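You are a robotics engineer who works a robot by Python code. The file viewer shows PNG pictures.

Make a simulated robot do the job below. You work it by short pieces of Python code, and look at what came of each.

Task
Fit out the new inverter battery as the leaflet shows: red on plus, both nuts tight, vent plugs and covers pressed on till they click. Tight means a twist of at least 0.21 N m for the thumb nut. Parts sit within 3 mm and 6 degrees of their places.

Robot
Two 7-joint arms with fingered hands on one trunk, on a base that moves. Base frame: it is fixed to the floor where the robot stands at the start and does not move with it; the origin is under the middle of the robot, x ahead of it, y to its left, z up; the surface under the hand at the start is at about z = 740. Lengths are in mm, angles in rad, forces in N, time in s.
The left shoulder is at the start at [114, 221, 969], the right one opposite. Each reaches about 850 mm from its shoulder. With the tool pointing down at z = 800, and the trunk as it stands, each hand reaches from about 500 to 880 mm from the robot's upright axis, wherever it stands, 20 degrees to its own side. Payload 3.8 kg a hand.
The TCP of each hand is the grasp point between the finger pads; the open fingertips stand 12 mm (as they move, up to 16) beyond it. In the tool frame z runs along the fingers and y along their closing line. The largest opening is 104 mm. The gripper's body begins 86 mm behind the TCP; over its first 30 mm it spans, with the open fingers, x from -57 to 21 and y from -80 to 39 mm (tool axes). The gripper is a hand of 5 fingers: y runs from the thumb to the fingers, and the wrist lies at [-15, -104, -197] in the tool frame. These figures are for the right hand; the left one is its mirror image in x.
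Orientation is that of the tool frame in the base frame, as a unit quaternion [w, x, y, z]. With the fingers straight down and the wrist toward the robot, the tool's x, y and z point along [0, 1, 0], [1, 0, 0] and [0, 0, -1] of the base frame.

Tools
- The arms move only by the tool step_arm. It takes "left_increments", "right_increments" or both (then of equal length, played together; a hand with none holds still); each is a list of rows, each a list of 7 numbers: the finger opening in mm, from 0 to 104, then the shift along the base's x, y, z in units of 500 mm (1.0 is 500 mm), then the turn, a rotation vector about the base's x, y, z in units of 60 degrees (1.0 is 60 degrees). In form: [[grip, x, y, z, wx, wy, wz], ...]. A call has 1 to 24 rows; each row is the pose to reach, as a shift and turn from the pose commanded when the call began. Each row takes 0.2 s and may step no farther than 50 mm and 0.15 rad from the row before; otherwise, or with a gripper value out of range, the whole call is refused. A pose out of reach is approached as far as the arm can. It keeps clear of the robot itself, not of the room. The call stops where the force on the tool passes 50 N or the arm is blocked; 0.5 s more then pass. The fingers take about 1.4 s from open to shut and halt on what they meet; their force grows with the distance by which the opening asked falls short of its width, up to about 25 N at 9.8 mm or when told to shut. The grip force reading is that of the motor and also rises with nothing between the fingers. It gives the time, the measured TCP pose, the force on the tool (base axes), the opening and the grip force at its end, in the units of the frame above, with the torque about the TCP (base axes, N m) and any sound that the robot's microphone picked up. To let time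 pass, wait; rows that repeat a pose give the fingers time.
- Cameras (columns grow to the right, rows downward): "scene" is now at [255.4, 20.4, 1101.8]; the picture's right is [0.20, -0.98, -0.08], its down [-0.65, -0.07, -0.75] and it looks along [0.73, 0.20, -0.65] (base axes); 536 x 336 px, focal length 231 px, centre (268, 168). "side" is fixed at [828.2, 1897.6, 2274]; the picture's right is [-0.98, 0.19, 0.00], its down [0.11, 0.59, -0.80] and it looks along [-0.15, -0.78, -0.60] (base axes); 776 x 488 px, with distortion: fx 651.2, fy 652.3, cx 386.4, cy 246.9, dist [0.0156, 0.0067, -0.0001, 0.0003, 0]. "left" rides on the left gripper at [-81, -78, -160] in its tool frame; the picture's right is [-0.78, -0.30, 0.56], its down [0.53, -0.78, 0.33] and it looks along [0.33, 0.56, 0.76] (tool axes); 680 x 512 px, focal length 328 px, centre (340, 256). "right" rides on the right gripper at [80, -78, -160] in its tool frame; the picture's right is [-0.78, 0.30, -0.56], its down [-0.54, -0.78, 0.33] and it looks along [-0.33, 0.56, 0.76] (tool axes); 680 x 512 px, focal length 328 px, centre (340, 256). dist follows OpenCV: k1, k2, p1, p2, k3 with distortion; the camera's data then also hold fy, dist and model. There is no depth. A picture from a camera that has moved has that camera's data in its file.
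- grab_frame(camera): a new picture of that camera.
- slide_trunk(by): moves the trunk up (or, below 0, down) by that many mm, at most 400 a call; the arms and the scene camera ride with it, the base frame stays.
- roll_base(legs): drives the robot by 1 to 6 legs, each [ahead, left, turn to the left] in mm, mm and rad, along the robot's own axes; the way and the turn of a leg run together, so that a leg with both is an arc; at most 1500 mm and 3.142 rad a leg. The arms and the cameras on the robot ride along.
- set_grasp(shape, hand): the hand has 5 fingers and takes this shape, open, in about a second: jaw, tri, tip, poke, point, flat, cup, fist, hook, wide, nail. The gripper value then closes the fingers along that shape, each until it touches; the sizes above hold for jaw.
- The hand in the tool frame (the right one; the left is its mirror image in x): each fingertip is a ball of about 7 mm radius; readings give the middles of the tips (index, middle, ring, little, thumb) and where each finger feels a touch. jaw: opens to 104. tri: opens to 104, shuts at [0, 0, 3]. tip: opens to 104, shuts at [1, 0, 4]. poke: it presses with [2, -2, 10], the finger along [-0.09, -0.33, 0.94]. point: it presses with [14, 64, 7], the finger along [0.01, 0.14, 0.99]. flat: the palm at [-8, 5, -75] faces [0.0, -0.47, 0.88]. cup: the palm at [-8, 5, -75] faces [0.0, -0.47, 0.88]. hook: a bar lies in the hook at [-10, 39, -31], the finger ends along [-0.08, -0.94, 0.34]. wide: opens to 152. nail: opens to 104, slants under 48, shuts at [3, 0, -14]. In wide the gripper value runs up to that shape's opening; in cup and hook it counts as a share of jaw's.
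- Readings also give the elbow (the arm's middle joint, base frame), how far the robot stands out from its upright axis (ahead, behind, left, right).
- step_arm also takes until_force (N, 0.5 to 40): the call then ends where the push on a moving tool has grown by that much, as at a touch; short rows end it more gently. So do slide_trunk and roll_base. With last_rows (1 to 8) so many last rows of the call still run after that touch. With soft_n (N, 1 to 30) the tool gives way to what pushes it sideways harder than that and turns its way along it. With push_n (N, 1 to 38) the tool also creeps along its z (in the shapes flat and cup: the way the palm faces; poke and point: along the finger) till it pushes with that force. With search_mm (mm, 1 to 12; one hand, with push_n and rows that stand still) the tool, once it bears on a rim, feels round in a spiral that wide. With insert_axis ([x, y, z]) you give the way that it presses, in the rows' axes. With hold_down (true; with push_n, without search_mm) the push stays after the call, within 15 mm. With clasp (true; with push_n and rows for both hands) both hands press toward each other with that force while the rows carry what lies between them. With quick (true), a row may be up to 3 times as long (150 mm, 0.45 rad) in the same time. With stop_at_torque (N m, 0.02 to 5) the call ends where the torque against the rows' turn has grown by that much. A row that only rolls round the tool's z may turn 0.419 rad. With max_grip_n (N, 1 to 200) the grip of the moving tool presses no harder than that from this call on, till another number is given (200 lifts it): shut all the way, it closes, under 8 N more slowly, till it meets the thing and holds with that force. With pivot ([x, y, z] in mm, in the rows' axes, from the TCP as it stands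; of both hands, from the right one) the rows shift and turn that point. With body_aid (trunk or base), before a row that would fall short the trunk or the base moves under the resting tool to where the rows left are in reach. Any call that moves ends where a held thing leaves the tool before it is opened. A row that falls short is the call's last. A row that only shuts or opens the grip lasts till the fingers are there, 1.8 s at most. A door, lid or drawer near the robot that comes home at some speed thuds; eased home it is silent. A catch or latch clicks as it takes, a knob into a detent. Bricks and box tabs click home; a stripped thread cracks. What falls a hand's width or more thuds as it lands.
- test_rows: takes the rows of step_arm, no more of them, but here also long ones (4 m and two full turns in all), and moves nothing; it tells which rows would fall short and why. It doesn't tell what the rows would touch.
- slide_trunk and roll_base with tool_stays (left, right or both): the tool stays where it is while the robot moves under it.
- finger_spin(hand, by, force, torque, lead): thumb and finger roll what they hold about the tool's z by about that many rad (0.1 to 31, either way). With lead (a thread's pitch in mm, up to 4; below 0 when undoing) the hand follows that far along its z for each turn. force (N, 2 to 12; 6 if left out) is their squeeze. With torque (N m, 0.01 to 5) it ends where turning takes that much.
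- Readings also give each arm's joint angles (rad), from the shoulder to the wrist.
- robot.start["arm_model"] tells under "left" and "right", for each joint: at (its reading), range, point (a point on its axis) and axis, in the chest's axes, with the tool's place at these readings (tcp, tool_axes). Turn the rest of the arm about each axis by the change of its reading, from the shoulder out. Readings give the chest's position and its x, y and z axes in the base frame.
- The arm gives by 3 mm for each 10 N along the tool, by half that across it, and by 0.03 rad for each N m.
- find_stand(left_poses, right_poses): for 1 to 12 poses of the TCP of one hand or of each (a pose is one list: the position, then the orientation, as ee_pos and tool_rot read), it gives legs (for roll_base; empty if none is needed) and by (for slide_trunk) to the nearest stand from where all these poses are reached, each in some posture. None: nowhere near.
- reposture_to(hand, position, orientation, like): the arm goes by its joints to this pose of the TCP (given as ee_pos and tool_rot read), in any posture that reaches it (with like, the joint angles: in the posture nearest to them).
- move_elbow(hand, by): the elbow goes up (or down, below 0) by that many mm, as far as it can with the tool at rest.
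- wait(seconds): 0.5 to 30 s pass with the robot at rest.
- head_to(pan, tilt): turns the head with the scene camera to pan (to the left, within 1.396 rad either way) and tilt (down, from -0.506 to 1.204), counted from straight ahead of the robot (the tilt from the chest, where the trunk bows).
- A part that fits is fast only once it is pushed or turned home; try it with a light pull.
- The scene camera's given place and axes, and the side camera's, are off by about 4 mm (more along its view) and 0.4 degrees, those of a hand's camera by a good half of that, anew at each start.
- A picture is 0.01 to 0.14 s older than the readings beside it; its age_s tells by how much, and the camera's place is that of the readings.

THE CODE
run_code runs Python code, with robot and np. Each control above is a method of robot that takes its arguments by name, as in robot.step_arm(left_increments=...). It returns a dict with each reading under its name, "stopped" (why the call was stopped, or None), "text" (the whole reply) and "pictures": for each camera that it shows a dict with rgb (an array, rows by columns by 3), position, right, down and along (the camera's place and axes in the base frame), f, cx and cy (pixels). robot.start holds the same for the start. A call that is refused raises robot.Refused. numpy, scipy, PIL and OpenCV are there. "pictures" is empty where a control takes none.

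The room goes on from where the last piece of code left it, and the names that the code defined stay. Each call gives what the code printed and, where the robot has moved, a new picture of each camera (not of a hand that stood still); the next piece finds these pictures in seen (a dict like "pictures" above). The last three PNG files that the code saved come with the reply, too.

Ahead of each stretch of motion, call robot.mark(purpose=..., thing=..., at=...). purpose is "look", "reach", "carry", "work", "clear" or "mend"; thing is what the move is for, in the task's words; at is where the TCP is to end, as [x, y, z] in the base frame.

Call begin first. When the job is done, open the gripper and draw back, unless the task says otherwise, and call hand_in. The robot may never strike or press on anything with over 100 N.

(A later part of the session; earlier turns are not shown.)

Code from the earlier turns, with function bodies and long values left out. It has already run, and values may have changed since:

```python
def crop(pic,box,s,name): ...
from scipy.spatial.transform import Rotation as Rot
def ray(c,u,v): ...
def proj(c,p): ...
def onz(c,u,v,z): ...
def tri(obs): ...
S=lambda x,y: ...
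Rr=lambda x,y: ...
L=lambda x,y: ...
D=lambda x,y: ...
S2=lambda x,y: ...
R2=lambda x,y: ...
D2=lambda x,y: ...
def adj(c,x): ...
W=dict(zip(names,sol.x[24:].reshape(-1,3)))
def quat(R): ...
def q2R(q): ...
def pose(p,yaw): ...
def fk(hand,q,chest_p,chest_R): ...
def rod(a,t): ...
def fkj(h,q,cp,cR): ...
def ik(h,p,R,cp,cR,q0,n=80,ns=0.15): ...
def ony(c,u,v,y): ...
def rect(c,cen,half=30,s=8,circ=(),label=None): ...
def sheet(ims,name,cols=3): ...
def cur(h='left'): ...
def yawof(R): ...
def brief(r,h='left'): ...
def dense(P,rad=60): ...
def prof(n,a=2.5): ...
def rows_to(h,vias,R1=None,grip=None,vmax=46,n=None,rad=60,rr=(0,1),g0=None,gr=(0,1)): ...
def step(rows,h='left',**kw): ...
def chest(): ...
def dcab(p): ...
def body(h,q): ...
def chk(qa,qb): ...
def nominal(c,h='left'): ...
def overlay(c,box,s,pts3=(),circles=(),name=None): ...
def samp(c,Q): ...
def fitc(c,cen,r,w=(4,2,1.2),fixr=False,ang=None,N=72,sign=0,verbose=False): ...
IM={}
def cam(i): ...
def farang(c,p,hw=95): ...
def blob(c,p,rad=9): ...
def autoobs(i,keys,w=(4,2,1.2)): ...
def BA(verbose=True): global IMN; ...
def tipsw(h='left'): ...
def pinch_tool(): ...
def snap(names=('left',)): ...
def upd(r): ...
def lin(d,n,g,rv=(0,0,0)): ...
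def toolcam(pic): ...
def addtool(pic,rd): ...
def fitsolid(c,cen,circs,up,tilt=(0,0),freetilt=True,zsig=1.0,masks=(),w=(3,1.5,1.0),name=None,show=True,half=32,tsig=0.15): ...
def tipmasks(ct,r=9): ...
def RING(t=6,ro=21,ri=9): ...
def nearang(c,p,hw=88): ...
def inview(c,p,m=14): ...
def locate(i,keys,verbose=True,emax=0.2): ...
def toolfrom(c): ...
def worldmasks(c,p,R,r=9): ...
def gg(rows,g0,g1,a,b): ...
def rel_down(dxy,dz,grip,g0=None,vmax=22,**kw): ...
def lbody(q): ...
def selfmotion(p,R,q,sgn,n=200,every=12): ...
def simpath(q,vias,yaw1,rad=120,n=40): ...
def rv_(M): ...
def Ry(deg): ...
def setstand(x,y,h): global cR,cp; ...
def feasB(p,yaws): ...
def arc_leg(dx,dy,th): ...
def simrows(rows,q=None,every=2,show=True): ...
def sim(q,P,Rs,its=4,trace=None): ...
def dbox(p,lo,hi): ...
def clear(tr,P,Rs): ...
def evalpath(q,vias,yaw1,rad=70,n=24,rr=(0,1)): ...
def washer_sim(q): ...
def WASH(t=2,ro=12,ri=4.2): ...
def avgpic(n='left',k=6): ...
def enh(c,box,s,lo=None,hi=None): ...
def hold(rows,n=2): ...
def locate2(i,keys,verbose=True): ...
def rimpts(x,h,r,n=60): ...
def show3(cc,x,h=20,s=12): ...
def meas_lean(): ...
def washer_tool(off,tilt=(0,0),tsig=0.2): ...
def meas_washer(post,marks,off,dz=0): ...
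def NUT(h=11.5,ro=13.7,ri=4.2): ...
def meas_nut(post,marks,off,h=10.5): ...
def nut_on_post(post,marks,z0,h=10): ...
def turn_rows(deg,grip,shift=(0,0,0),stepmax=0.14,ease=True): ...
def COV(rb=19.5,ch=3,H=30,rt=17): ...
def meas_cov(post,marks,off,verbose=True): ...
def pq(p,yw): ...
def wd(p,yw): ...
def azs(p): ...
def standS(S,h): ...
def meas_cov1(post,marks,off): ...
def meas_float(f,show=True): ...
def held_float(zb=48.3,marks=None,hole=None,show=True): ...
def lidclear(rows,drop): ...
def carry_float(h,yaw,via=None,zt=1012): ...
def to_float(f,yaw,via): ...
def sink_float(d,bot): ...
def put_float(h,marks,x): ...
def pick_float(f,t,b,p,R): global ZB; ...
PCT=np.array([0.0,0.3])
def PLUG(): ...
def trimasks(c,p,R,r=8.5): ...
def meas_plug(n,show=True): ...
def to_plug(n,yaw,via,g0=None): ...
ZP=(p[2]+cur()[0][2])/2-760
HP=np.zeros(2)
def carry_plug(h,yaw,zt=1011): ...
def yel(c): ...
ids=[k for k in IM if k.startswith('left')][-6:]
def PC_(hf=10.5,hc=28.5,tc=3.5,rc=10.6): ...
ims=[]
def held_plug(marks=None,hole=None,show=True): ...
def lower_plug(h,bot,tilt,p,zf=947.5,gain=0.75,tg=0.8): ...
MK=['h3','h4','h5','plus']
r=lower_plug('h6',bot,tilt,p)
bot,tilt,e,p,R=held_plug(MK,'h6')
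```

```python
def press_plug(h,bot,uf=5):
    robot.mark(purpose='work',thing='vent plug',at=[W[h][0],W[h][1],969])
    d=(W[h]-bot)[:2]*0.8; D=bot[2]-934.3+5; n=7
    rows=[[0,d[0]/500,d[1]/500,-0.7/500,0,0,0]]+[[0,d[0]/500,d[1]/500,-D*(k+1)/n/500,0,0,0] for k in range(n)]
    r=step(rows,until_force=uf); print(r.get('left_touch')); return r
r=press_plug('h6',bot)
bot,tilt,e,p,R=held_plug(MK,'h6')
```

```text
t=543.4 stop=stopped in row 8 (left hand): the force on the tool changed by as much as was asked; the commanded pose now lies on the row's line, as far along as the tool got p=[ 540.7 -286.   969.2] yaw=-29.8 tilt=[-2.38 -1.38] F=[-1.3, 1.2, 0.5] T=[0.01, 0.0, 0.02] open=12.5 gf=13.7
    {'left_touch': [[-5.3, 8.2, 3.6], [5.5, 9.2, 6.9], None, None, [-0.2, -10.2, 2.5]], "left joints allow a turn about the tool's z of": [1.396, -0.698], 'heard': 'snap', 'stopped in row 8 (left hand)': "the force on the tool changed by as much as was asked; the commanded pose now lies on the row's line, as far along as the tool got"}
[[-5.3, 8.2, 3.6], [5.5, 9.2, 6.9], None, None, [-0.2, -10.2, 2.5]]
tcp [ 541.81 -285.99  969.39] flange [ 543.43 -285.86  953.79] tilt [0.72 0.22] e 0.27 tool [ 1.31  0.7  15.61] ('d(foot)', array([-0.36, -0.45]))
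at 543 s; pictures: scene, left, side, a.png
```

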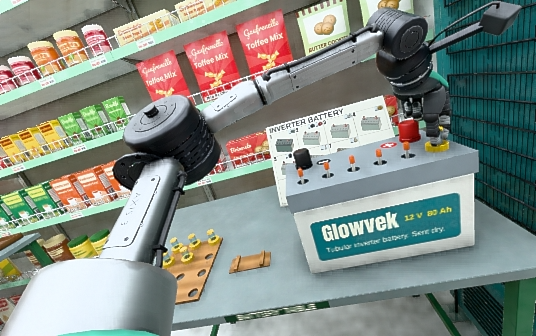

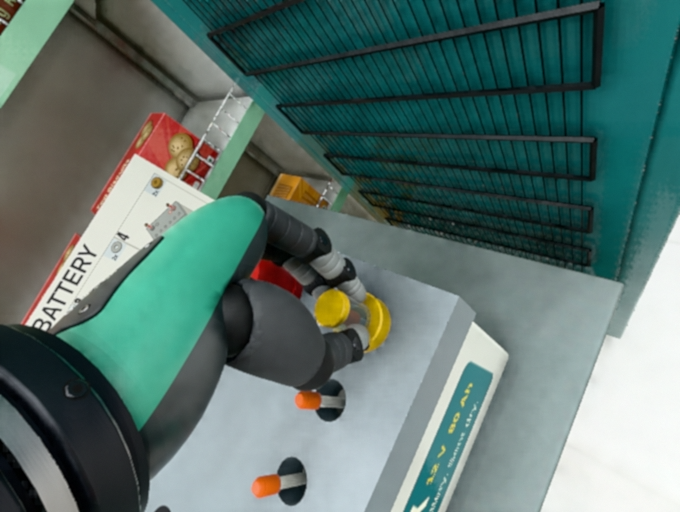

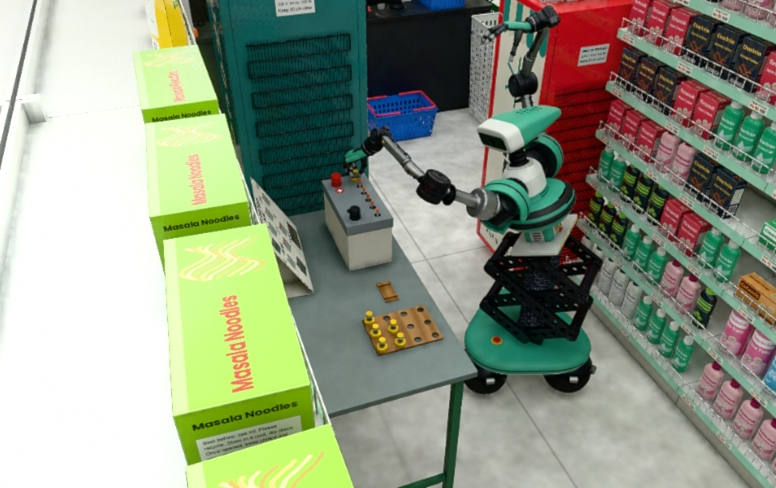

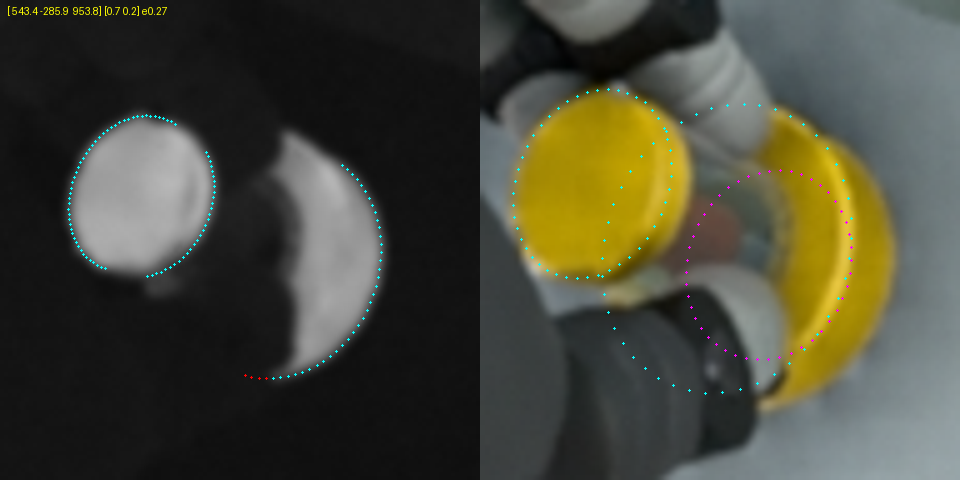

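```python
def pull_check():
    z0=cur()[0][2]; r=step(lin([0,0,4],4,0),until_force=2.5)
    ok=r['stopped'] is not None and 'force' in r['stopped'] and cur()[0][2]-z0<2.5 and not r.get('heard'); print('holds',ok); return ok
def leave_plug():
    p=cur()[0]; robot.mark(purpose='clear',thing='vent plug',at=[p[0],p[1],1000])
    r=step([[38,0,0,0,0,0,0]]*2+lin([0,0,32],2,38)); assert r['stopped'] is None
def pick_plug(n,x,p,R):
    global ZP
    tl=R.T@(x-p); d=(R@np.r_[tl[:2]-PCT,0])[:2]*0.7; zc=(p[2]+cur()[0][2])/2
    r=rel_down(d,776-zc,32,g0=38,vmax=12); assert r['stopped'] is None
    x,e,p,R=meas_plug(n,show=False); tl=R.T@(x-p); er=tl[:2]-PCT; assert np.abs(er).max()<3.5
    ZP=(p[2]+cur()[0][2])/2-760; print('ZP',ZP)
    d=R@np.r_[er*0.6,0]; rows=[[0,0,0,0,0,0,0]]*3 if np.abs(er).max()<1.2 else [[30]+list(d/500)+[0,0,0]]+[[0]+list(d/500)+[0,0,0]]*3
    r=step(rows,max_grip_n=14); print(np.array(r['left_fingertips'])[[0,1,4]].tolist(), r.get('left_touch')); assert r['left_grip_force']>6 and r['left_opening']>8
    HP[:]=[0.8,0.8]
assert pull_check()
leave_plug(); p=cur()[0]
x,e,p,R=to_plug('p4',0,[[p[0]-3,p[1]+20,1022],[505,20,1022],[515,310,940]])
```

```text
t=544.7 stop=stopped in row 4 (left hand): the force on the tool changed by as much as was asked; the commanded pose now lies on the row's line, as far along as the tool got p=[ 540.8 -286.3  969.6] yaw=-29.8 tilt=[-2.38 -1.38] F=[-2.0, 1.2, 0.0] T=[0.07, 0.0, 0.02] open=12.0 gf=13.9
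    {'left_touch': [[-5.8, 6.6, 3.1], [6.2, 8.5, 3.3], None, None, [0.3, -10.1, 2.8]], "left joints allow a turn about the tool's z of": [1.396, -0.698], 'stopped in row 4 (left hand)': "the force on the tool changed by as much as was asked; the commanded pose now lies on the row's line, as far along as the tool got"}
holds True
t=547.1 stop=None p=[ 542.8 -288.3 1003. ] yaw=-29.9 tilt=[-2.48 -1.44] F=[0.1, -1.1, 0.0] T=[0.02, -0.03, -0.02] open=38.5 gf=0.1
    {"left joints allow a turn about the tool's z of": [1.222, -0.524]}
19
t=551.3 stop=None p=[520.1 369.4 805.5] yaw=-0.2 tilt=[-0.08 -0.41] F=[0.2, 0.1, 0.1] T=[-0.02, 0.01, -0.03] open=38.5 gf=0.0
    {'left_mean force': [0.0, -0.19, -0.12], 'right_mean force': [0.24, 0.24, 0.16], "left joints allow a turn about the tool's z of": [1.571, -1.396]}
p4 tcp [520.16 369.36 804.62] flange [520.54 367.36 760.  ] e 0.17 tool [-1.83  0.08 44.63]
at 551 s; pictures: scene, left, side, a.png
```

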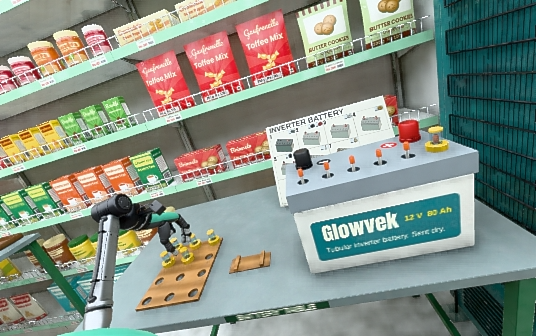

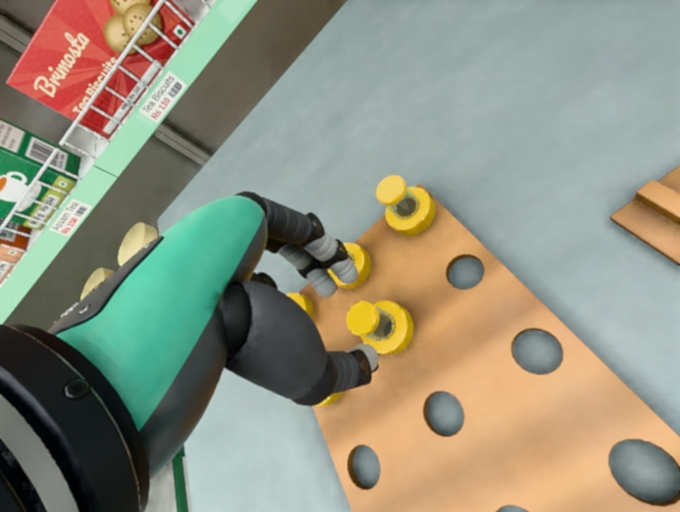

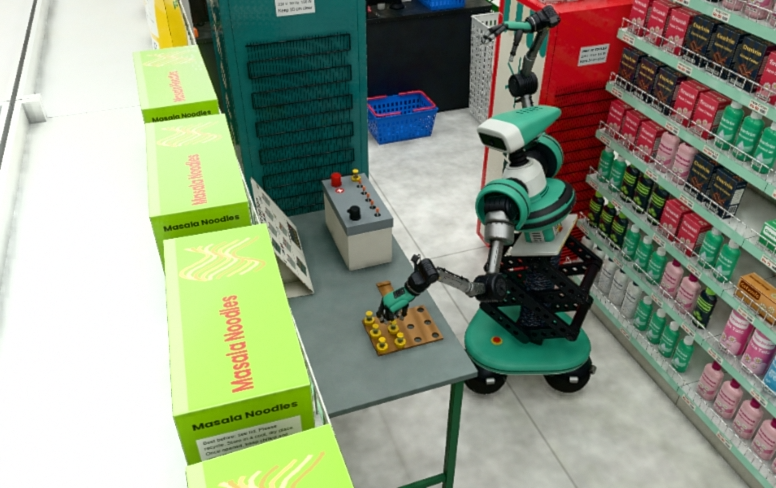

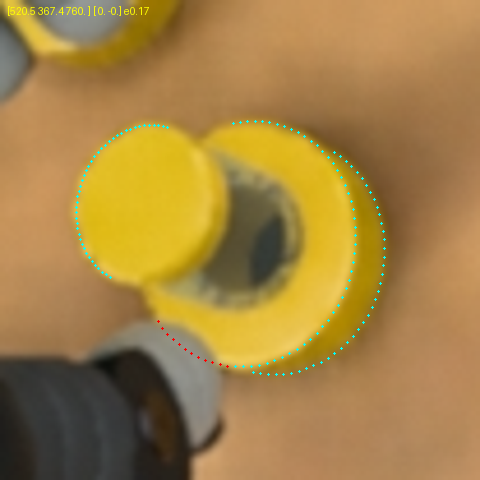

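```python
pick_plug('p4',x,p,R)
r=carry_plug('h5',-26); print(r['left_joint angles'],r.get('left_touch'))
MK=['h2','h3','h4','plus','minus']
bot,tilt,e,p,R=held_plug(MK,'h5'); assert e<0.45 and np.linalg.norm((W['h5']-bot)[:2])<6 and np.linalg.norm(tilt)<0.14
r=lower_plug('h5',bot,tilt,p); print(r.get('left_touch'))
bot,tilt,e,p,R=held_plug(MK,'h5')
```

```text
t=552.6 stop=None p=[519.  367.4 774.2] yaw=-0.2 tilt=[-0.16 -0.49] F=[-0.2, 0.6, 0.2] T=[0.01, -0.02, 0.03] open=32.3 gf=0.0
    {"left joints allow a turn about the tool's z of": [1.571, -2.094]}
p4 tcp [520.88 367.26 773.54] flange [522.12 367.25 760.  ] e 0.17 tool [ 0.03  1.14 13.56]
ZP 13.871975745380723
t=554.4 stop=None p=[518.9 367.4 774.3] yaw=-0.2 tilt=[-0.16 -0.49] F=[0.3, -0.4, 0.2] T=[-0.01, 0.0, 0.0] open=14.0 gf=11.0
    {'left_mean force': [0.21, 0.05, 0.23], 'left_touch': [[-5.4, 9.9, 4.5], [5.6, 7.5, 3.8], None, None, [-2.5, -9.8, 2.2]], 'right_mean force': [0.15, -0.12, 0.17], "left joints allow a turn about the tool's z of": [1.571, -2.094]}
[[-8.4, 12.0, 4.2], [9.1, 12.8, 4.2], [-0.4, -14.1, 1.9]] [[-5.4, 9.9, 4.5], [5.6, 7.5, 3.8], None, None, [-2.5, -9.8, 2.2]]
19 clear (np.float64(32.7), np.float64(93.0))
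t=559.0 stop=None p=[ 534.3 -235.9 1010.3] yaw=-25.9 tilt=[0.35 0.09] F=[0.2, -0.3, 0.7] T=[0.02, -0.06, 0.0] open=12.9 gf=13.9
    {'left_mean force': [-0.16, 0.11, -0.13], 'left_touch': [[-6.3, 7.8, 4.1], [6.4, 8.0, 4.1], None, None, [-1.0, -10.6, 2.7]], 'right_mean force': [0.22, 0.17, 0.14], "left joints allow a turn about the tool's z of": [1.571, -0.873]}
[-0.468, 2.302, 1.189, 1.454, 1.566, -1.365, 0.796] [[-6.3, 7.8, 4.1], [6.4, 8.0, 4.1], None, None, [-1.0, -10.6, 2.7]]
tcp [ 533.92 -234.59 1009.73] flange [ 534.15 -234.59  995.85] tilt [1.93 3.33] e 0.31 tool [ 0.08  0.3  13.88] ('d(foot)', array([ 1.78, -0.79]))
t=560.7 stop=None p=[ 533.8 -235.3  982.1] yaw=-25.9 tilt=[-1.31 -2.44] F=[0.4, 0.5, -0.9] T=[0.02, -0.02, -0.02] open=12.9 gf=14.3
    {'left_touch': [[-6.6, 7.9, 3.8], [6.0, 7.3, 4.2], None, None, [-1.2, -10.7, 3.2]], "left joints allow a turn about the tool's z of": [1.745, -1.047]}
[[-6.6, 7.9, 3.8], [6.0, 7.3, 4.2], None, None, [-1.2, -10.7, 3.2]]
tcp [ 533.28 -234.05  980.98] flange [ 534.19 -234.61  967.12] tilt [0.32 0.64] e 0.31 tool [-0.09  0.4  13.89] ('d(foot)', array([ 0.83, -0.21]))
at 561 s; pictures: scene, left, side, a.png
```

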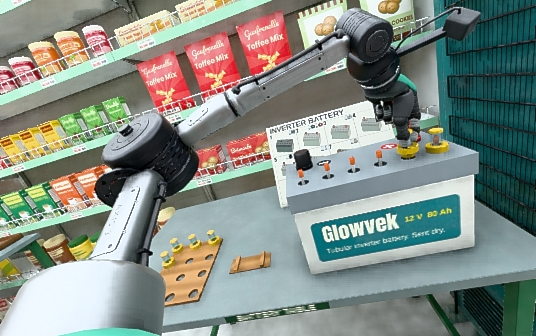

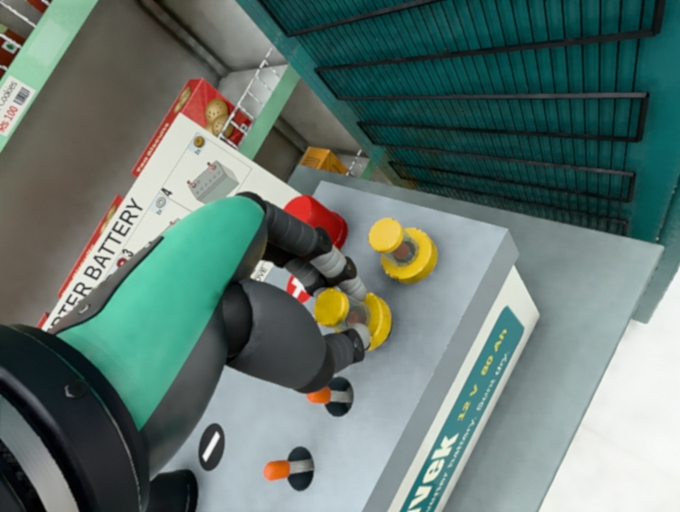

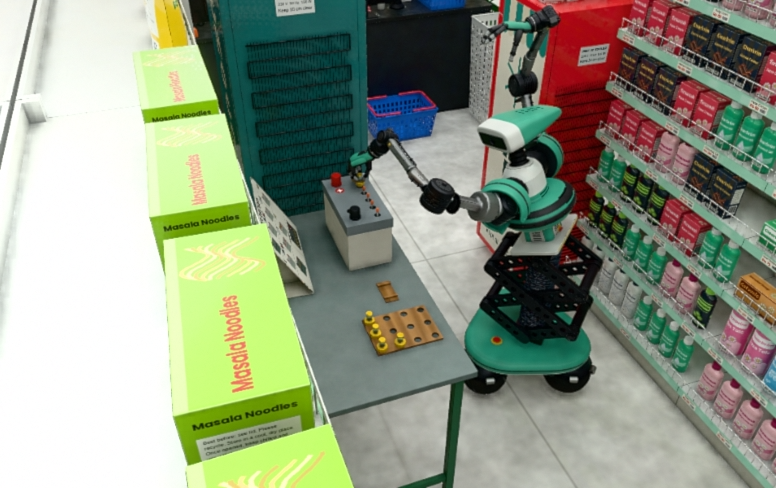

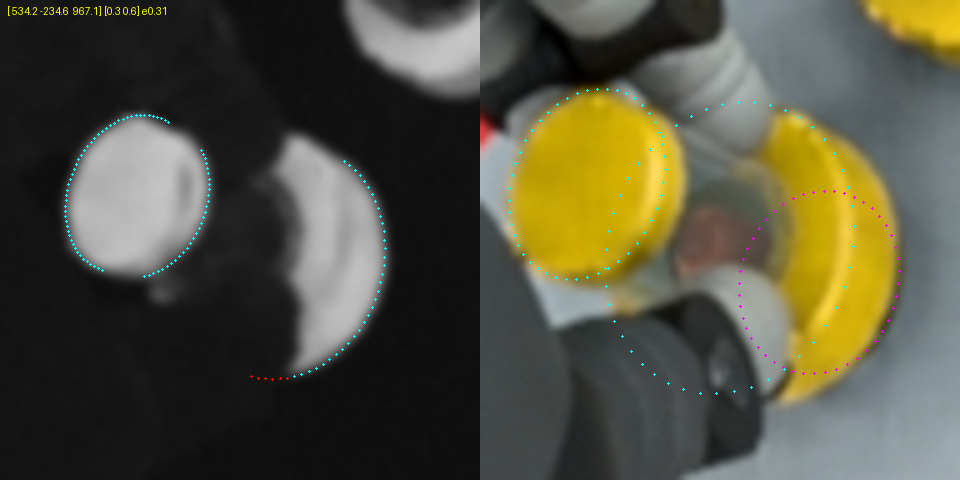

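```python
r=press_plug('h5',bot); heard=r.get('heard')
bot,tilt,e,p,R=held_plug(MK,'h5')
assert heard and abs(bot[2]-934.3)<2
assert pull_check()
leave_plug(); p=cur()[0]
x,e,p,R=to_plug('p6',5,[[p[0]-3,p[1]+20,1022],[503,30,1022],[507,370,940]])
```

```text
t=562.9 stop=stopped in row 8 (left hand): the force on the tool changed by as much as was asked; the commanded pose now lies on the row's line, as far along as the tool got p=[ 533.6 -235.6  969.9] yaw=-26.0 tilt=[-1.15 -2.48] F=[0.2, -3.2, -0.3] T=[-0.03, 0.01, -0.05] open=12.9 gf=13.5
    {'left_touch': [[-5.2, 7.8, 3.8], [7.5, 8.5, 4.2], None, None, [0.2, -9.7, 2.7]], "left joints allow a turn about the tool's z of": [1.745, -1.047], 'heard': 'snap', 'stopped in row 8 (left hand)': "the force on the tool changed by as much as was asked; the commanded pose now lies on the row's line, as far along as the tool got"}
[[-5.2, 7.8, 3.8], [7.5, 8.5, 4.2], None, None, [0.2, -9.7, 2.7]]
tcp [ 533.82 -234.47  968.17] flange [ 535.01 -234.48  954.33] tilt [0.48 0.29] e 0.26 tool [ 0.58  0.41 13.88] ('d(foot)', array([-0.11, -0.4 ]))
t=564.3 stop=stopped in row 4 (left hand): the force on the tool changed by as much as was asked; the commanded pose now lies on the row's line, as far along as the tool got p=[ 533.3 -235.7  970.2] yaw=-26.0 tilt=[-1.15 -2.48] F=[-1.4, -2.2, -1.9] T=[0.04, 0.05, -0.04] open=12.5 gf=13.5
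    {'left_touch': [[-4.1, 8.6, 3.2], [7.7, 7.8, 3.7], None, None, [0.1, -10.3, 3.1]], "left joints allow a turn about the tool's z of": [1.745, -1.047], 'stopped in row 4 (left hand)': "the force on the tool changed by as much as was asked; the commanded pose now lies on the row's line, as far along as the tool got"}
holds True
t=566.6 stop=None p=[ 534.3 -235.4 1000.1] yaw=-25.8 tilt=[-1.15 -2.48] F=[0.9, -1.0, -0.7] T=[-0.02, -0.02, 0.0] open=39.3 gf=0.0
    {"left joints allow a turn about the tool's z of": [1.571, -0.873]}
19
t=570.8 stop=None p=[510.6 433.2 805.3] yaw=4.9 tilt=[-0.15 -0.33] F=[-0.9, 0.1, 0.3] T=[-0.01, -0.01, -0.01] open=39.3 gf=0.1
    {'left_mean force': [0.25, -0.26, 0.18], 'right_mean force': [0.02, -0.05, 0.08], "left joints allow a turn about the tool's z of": [1.047, -1.571]}
p6 tcp [511.01 433.18 805.31] flange [511.07 432.1  760.  ] e 0.19 tool [-0.9  -0.29 45.31]
at 571 s; pictures: scene, left, side, a.png
```

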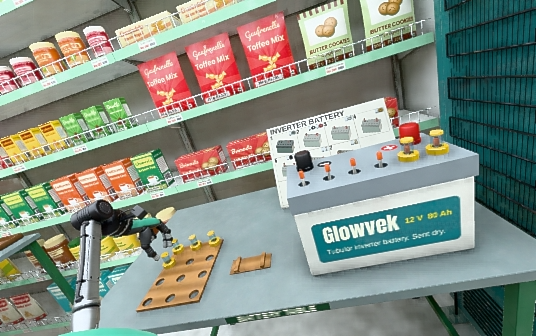

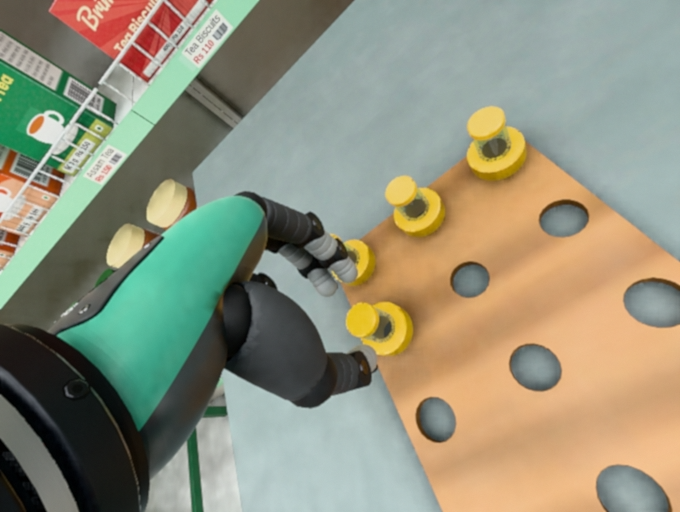

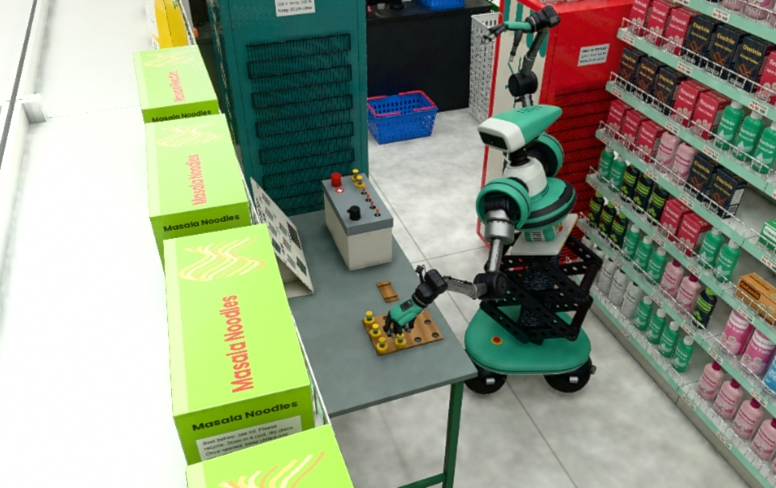

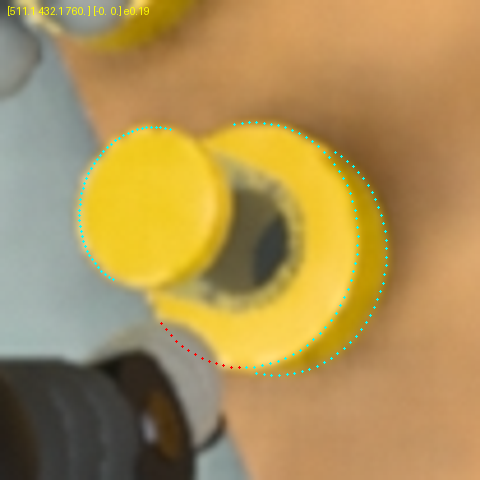

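```python
def bring_plug(n,h,yaw,marks):
    global bot,tilt,e,p,R
    pick_plug(n,x,p,R)
    r=carry_plug(h,yaw); print(r['left_joint angles'],r.get('left_touch'))
    bot,tilt,e,p,R=held_plug(marks,h); assert e<0.45 and np.linalg.norm((W[h]-bot)[:2])<6 and np.linalg.norm(tilt)<0.14
    r=lower_plug(h,bot,tilt,p); print(r.get('left_touch'))
    bot,tilt,e,p,R=held_plug(marks,h)
MK=['h1','h2','h3','plus','minus']
bring_plug('p6','h4',-22,MK)
```

```text
t=572.1 stop=None p=[510.5 432.5 775.6] yaw=4.9 tilt=[-0.15 -0.33] F=[0.2, 0.5, 0.2] T=[0.01, 0.05, 0.03] open=31.1 gf=0.1
    {"left joints allow a turn about the tool's z of": [1.222, -1.571]}
p6 tcp [510.19 432.   776.99] flange [510.52 431.52 760.  ] e 0.15 tool [-0.37  0.2  17.  ]
ZP 16.29572780504975
t=573.9 stop=None p=[510.5 432.6 775.8] yaw=4.9 tilt=[-0.15 -0.33] F=[-0.2, -0.2, 0.6] T=[0.0, 0.01, 0.04] open=13.3 gf=11.1
    {'left_mean force': [-0.06, 0.06, 0.28], 'left_touch': [[-7.7, 8.5, 3.7], [5.6, 6.0, 4.1], None, None, [-1.6, -10.8, 3.7]], 'right_mean force': [-0.17, -0.03, 0.05], "left joints allow a turn about the tool's z of": [1.222, -1.571]}
[[-7.9, 11.5, 4.7], [9.1, 10.4, 3.7], [-0.2, -16.1, 1.6]] [[-7.7, 8.5, 3.7], [5.6, 6.0, 4.1], None, None, [-1.6, -10.8, 3.7]]
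19 clear (np.float64(32.7), np.float64(125.2))
t=578.4 stop=None p=[ 524.  -185.5 1012.8] yaw=-22.3 tilt=[0.1  0.06] F=[0.1, -0.2, 0.1] T=[-0.01, 0.0, 0.0] open=12.2 gf=13.8
    {'left_mean force': [0.24, -0.03, -0.15], 'left_touch': [[-6.5, 8.6, 3.9], [5.6, 5.9, 3.8], None, None, [-2.1, -9.6, 2.6]], 'right_mean force': [-0.07, 0.03, 0.32], "left joints allow a turn about the tool's z of": [1.92, -1.222]}
[-0.405, 2.152, 1.19, 1.607, 1.518, -1.44, 0.852] [[-6.5, 8.6, 3.9], [5.6, 5.9, 3.8], None, None, [-2.1, -9.6, 2.6]]
tcp [ 523.56 -185.5  1012.78] flange [ 522.62 -186.82  996.47] tilt [0.23 3.42] e 0.29 tool [-1.57 -0.32 16.31] ('d(foot)', array([5.13, 3.29]))
Traceback (most recent call last):
  File "code170", line 9, in <module>
    bring_plug('p6','h4',-22,MK)
    ~~~~~~~~~~^^^^^^^^^^^^^^^^^^
  File "code170", line 5, in bring_plug
    bot,tilt,e,p,R=held_plug(marks,h); assert e<0.45 and np.linalg.norm((W[h]-bot)[:2])<6 and np.linalg.norm(tilt)<0.14
                                              ^^^^^^^^^^^^^^^^^^^^^^^^^^^^^^^^^^^^^^^^^^^^^^^^^^^^^^^^^^^^^^^^^^^^^^^^^
AssertionError
at 578 s; pictures: scene, left, side, a.png
```

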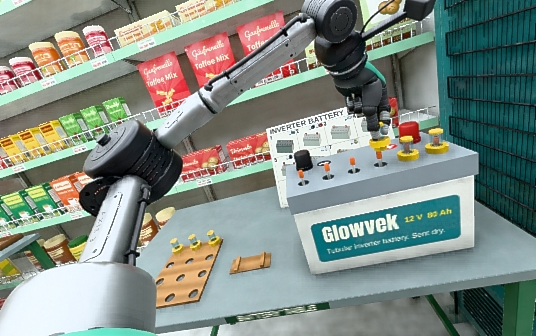

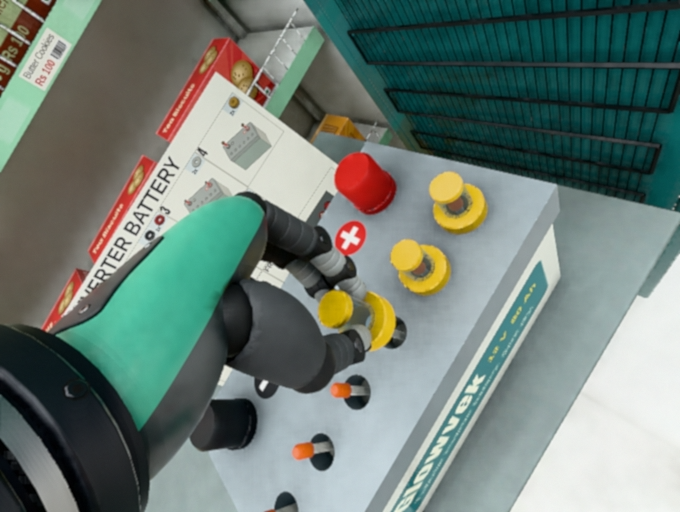

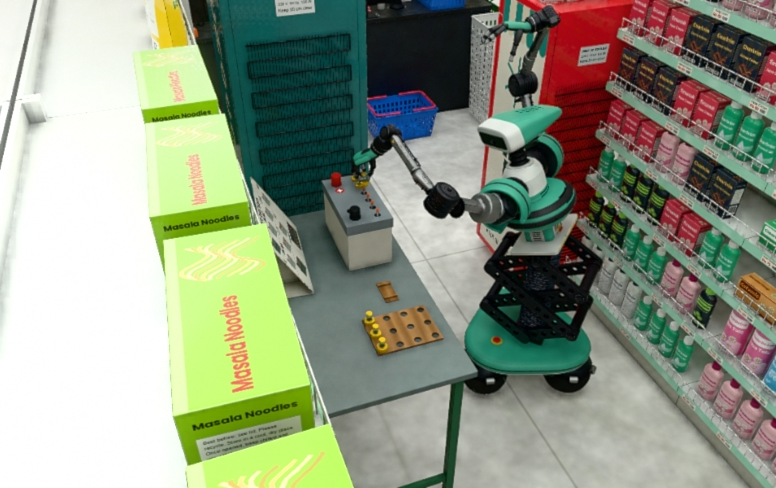

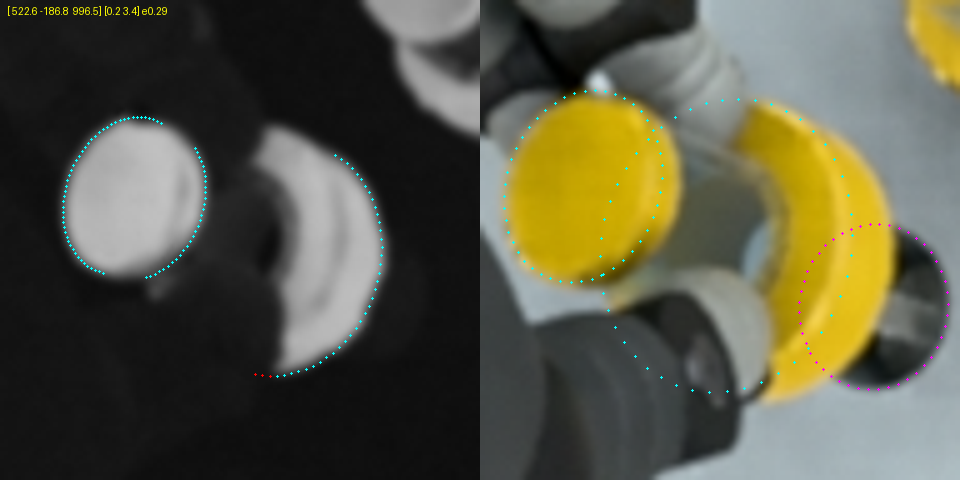

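```python
r=lower_plug('h4',bot,tilt,p,gain=0.85); print(r.get('left_touch'))
bot,tilt,e,p,R=held_plug(MK,'h4')
```

```text
t=580.5 stop=None p=[ 527.5 -181.4  983. ] yaw=-22.3 tilt=[-0.06 -2.38] F=[-0.9, 0.1, 0.2] T=[0.03, 0.0, -0.01] open=12.2 gf=14.0
    {'left_touch': [[-7.5, 8.4, 4.2], [6.4, 5.6, 3.7], None, None, [-1.9, -10.3, 2.7]], "left joints allow a turn about the tool's z of": [2.094, -1.222]}
[[-7.5, 8.4, 4.2], [6.4, 5.6, 3.7], None, None, [-1.9, -10.3, 2.7]]
tcp [ 526.72 -181.76  982.01] flange [ 526.59 -183.17  965.68] tilt [0.23 0.74] e 0.25 tool [-1.62 -0.23 16.31] ('d(foot)', array([ 0.25, -0.36]))
at 580 s; pictures: scene, left, side, a.png
```

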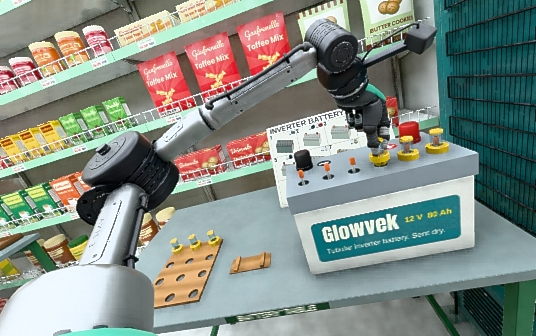

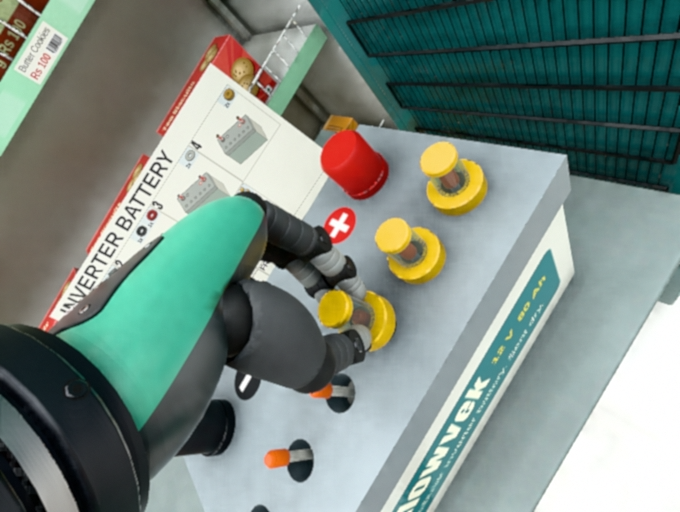

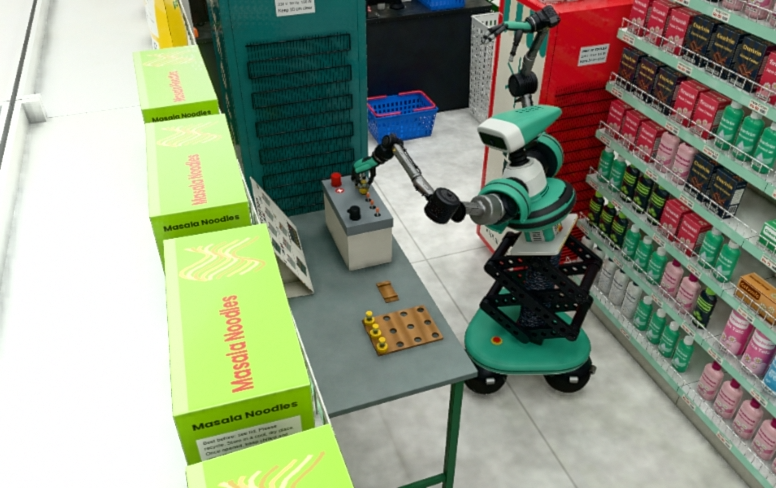

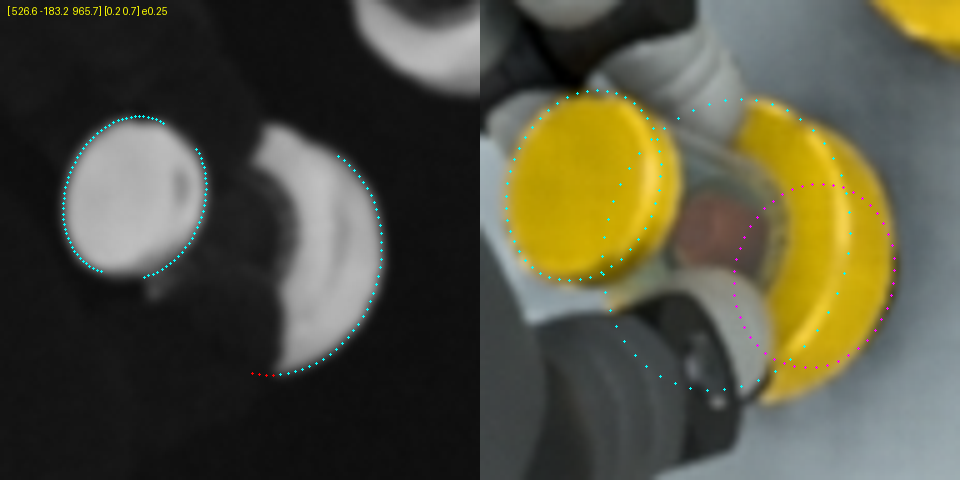

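```python
r=press_plug('h4',bot); heard=r.get('heard')
bot,tilt,e,p,R=held_plug(MK,'h4')
assert heard and abs(bot[2]-934.3)<2
assert pull_check()
leave_plug(); p=cur()[0]
x,e,p,R=to_plug('p1',0,[[p[0]-3,p[1]+20,1022],[510,30,1022],[575,270,945]])
```

```text
t=582.8 stop=stopped in row 8 (left hand): the force on the tool changed by as much as was asked; the commanded pose now lies on the row's line, as far along as the tool got p=[ 527.8 -182.8  970.8] yaw=-22.5 tilt=[-0.03 -2.64] F=[-2.3, -3.0, 1.8] T=[0.01, 0.04, 0.0] open=12.2 gf=14.1
    {'left_touch': [[-8.0, 7.9, 3.2], [5.1, 6.3, 3.7], None, None, [-1.9, -11.3, 3.4]], "left joints allow a turn about the tool's z of": [2.094, -1.396], 'heard': 'snap', 'stopped in row 8 (left hand)': "the force on the tool changed by as much as was asked; the commanded pose now lies on the row's line, as far along as the tool got"}
[[-8.0, 7.9, 3.2], [5.1, 6.3, 3.7], None, None, [-1.9, -11.3, 3.4]]
tcp [ 527.03 -181.68  969.9 ] flange [ 527.14 -183.24  953.58] tilt [0.67 0.34] e 0.24 tool [-1.64 -0.02 16.31] ('d(foot)', array([-0.43, -0.44]))
t=584.1 stop=stopped in row 4 (left hand): the force on the tool changed by as much as was asked; the commanded pose now lies on the row's line, as far along as the tool got p=[ 527.8 -182.8  971. ] yaw=-22.4 tilt=[ 0.01 -2.48] F=[0.2, -2.9, -1.3] T=[0.02, 0.0, -0.04] open=12.5 gf=13.8
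    {'left_touch': [[-7.5, 8.3, 3.4], [4.8, 6.1, 4.8], None, None, [-1.6, -10.4, 2.7]], "left joints allow a turn about the tool's z of": [2.094, -1.396], 'stopped in row 4 (left hand)': "the force on the tool changed by as much as was asked; the commanded pose now lies on the row's line, as far along as the tool got"}
holds True
t=586.5 stop=None p=[ 528.4 -181.3 1002.2] yaw=-22.4 tilt=[-0.09 -2.54] F=[0.2, -0.3, 0.2] T=[0.03, -0.04, -0.01] open=38.7 gf=0.1
    {"left joints allow a turn about the tool's z of": [1.92, -1.222]}
16
t=590.2 stop=None p=[593.2 315.2 803.4] yaw=0.5 tilt=[0.16 0.  ] F=[-1.1, -0.7, -0.3] T=[0.04, -0.01, -0.02] open=38.8 gf=0.1
    {'left_mean force': [0.44, 0.05, 0.03], 'right_mean force': [0.03, 0.08, -0.09], "left joints allow a turn about the tool's z of": [1.222, -2.443]}
p1 tcp [593.03 313.52 802.92] flange [591.51 312.29 760.  ] e 0.16 tool [-1.26 -1.55 42.92]
at 590 s; pictures: scene, left, side, a.png
```

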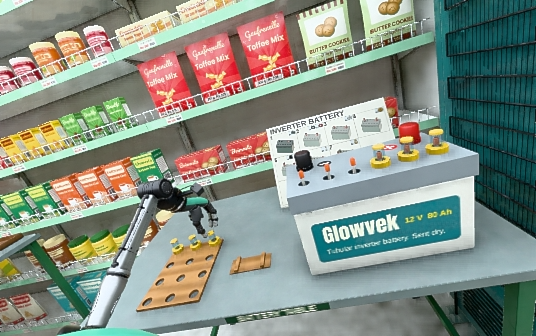

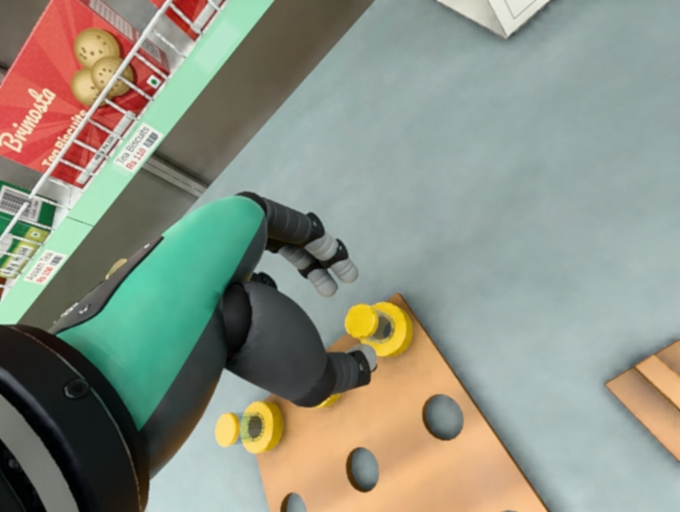

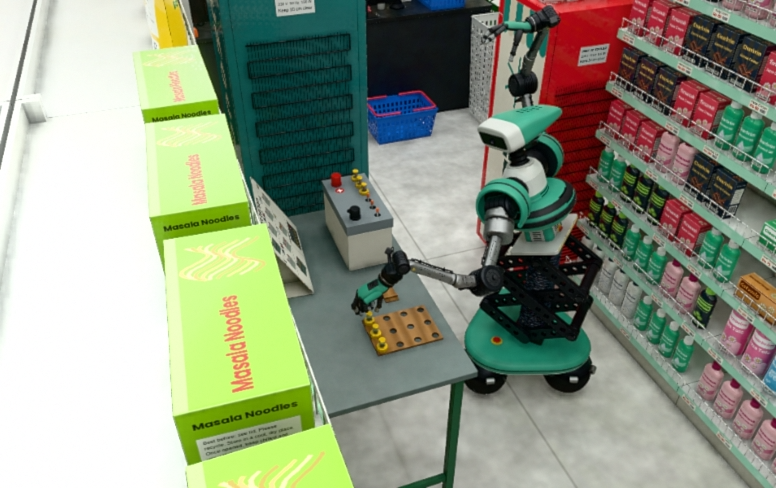

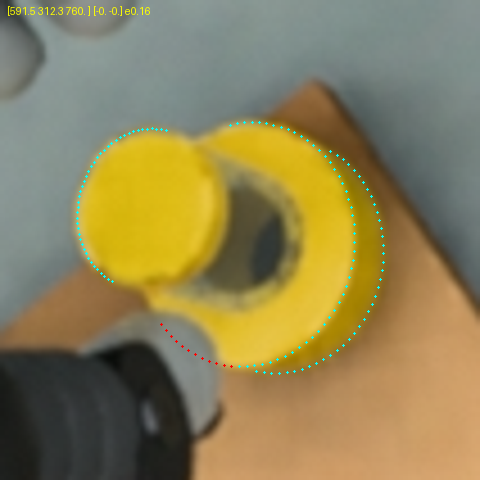

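```python
def bring_plug(n,h,yaw,marks):
    global bot,tilt,e,p,R
    pick_plug(n,x,p,R); HP[:]=0; held_plug(show=False)
    r=carry_plug(h,yaw); print(r['left_joint angles'],r.get('left_touch'))
    bot,tilt,e,p,R=held_plug(marks,h); assert e<0.45 and np.linalg.norm((W[h]-bot)[:2])<6.5 and np.linalg.norm(tilt)<0.14
    r=lower_plug(h,bot,tilt,p,gain=0.8); print(r.get('left_touch'))
    bot,tilt,e,p,R=held_plug(marks,h)
MK=['h1','h2','plus','minus']
bring_plug('p1','h3',-18,MK)
```

```text
t=591.5 stop=None p=[592.  312.8 777.2] yaw=0.5 tilt=[0.16 0.  ] F=[-0.3, 0.6, 0.6] T=[-0.02, 0.02, 0.0] open=30.6 gf=0.1
    {"left joints allow a turn about the tool's z of": [1.222, -1.745]}
p1 tcp [591.81 314.06 776.62] flange [592.1  314.22 760.  ] e 0.17 tool [ 0.14  0.24 16.62]
ZP 16.907863549291733
t=593.3 stop=None p=[591.9 312.9 777.2] yaw=0.5 tilt=[0.16 0.  ] F=[0.3, 0.0, -0.1] T=[0.01, 0.01, -0.01] open=12.7 gf=10.2
    {'left_mean force': [-0.06, 0.1, 0.13], 'left_touch': [[-5.6, 10.1, 3.4], [6.0, 8.9, 4.3], None, None, [-2.4, -9.5, 2.9]], 'right_mean force': [-0.05, -0.04, -0.06], "left joints allow a turn about the tool's z of": [1.222, -1.745]}
[[-9.5, 12.9, 2.7], [8.5, 12.6, 4.4], [-1.2, -14.1, 2.1]] [[-5.6, 10.1, 3.4], [6.0, 8.9, 4.3], None, None, [-2.4, -9.5, 2.9]]
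tcp [591.77 314.14 776.7 ] flange [593.36 313.67 759.79] tilt [-0.23  0.36] e 0.22 tool [-0.51  1.54 16.92] 
16 clear (np.float64(32.7), np.float64(118.0))
t=597.0 stop=None p=[ 516.2 -131.9 1009.1] yaw=-18.4 tilt=[-0.07  0.09] F=[-0.5, -1.2, 0.3] T=[0.0, -0.03, -0.04] open=12.1 gf=9.9
    {'left_mean force': [0.31, -0.04, -0.48], 'left_touch': [[-5.0, 10.0, 4.1], [5.4, 9.0, 3.6], None, None, [-0.2, -9.3, 3.2]], 'right_mean force': [0.24, 0.07, 0.27], "left joints allow a turn about the tool's z of": [2.094, -1.396]}
[-0.318, 1.993, 1.159, 1.747, 1.477, -1.515, 0.881] [[-5.0, 10.0, 4.1], [5.4, 9.0, 3.6], None, None, [-0.2, -9.3, 3.2]]
tcp [ 515.88 -131.28 1009.36] flange [ 517.06 -132.09  992.44] tilt [-0.53  3.49] e 0.32 tool [-0.37  1.39 16.92] ('d(foot)', array([2.51, 0.12]))
t=598.5 stop=None p=[ 516.3 -131.2  985.8] yaw=-18.3 tilt=[ 0.55 -2.71] F=[-0.5, -0.4, -0.9] T=[0.01, -0.04, 0.01] open=12.2 gf=9.7
    {'left_touch': [[-4.8, 9.5, 3.0], [6.3, 9.4, 4.3], None, None, [0.3, -9.7, 3.2]], "left joints allow a turn about the tool's z of": [2.269, -1.571]}
[[-4.8, 9.5, 3.0], [6.3, 9.4, 4.3], None, None, [0.3, -9.7, 3.2]]
tcp [ 515.58 -130.51  984.86] flange [ 517.53 -131.18  968.02] tilt [-0.44  0.14] e 0.28 tool [-0.4   1.3  16.91] ('d(foot)', array([ 0.9 , -0.82]))
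at 599 s; pictures: scene, left, side, a.png
```

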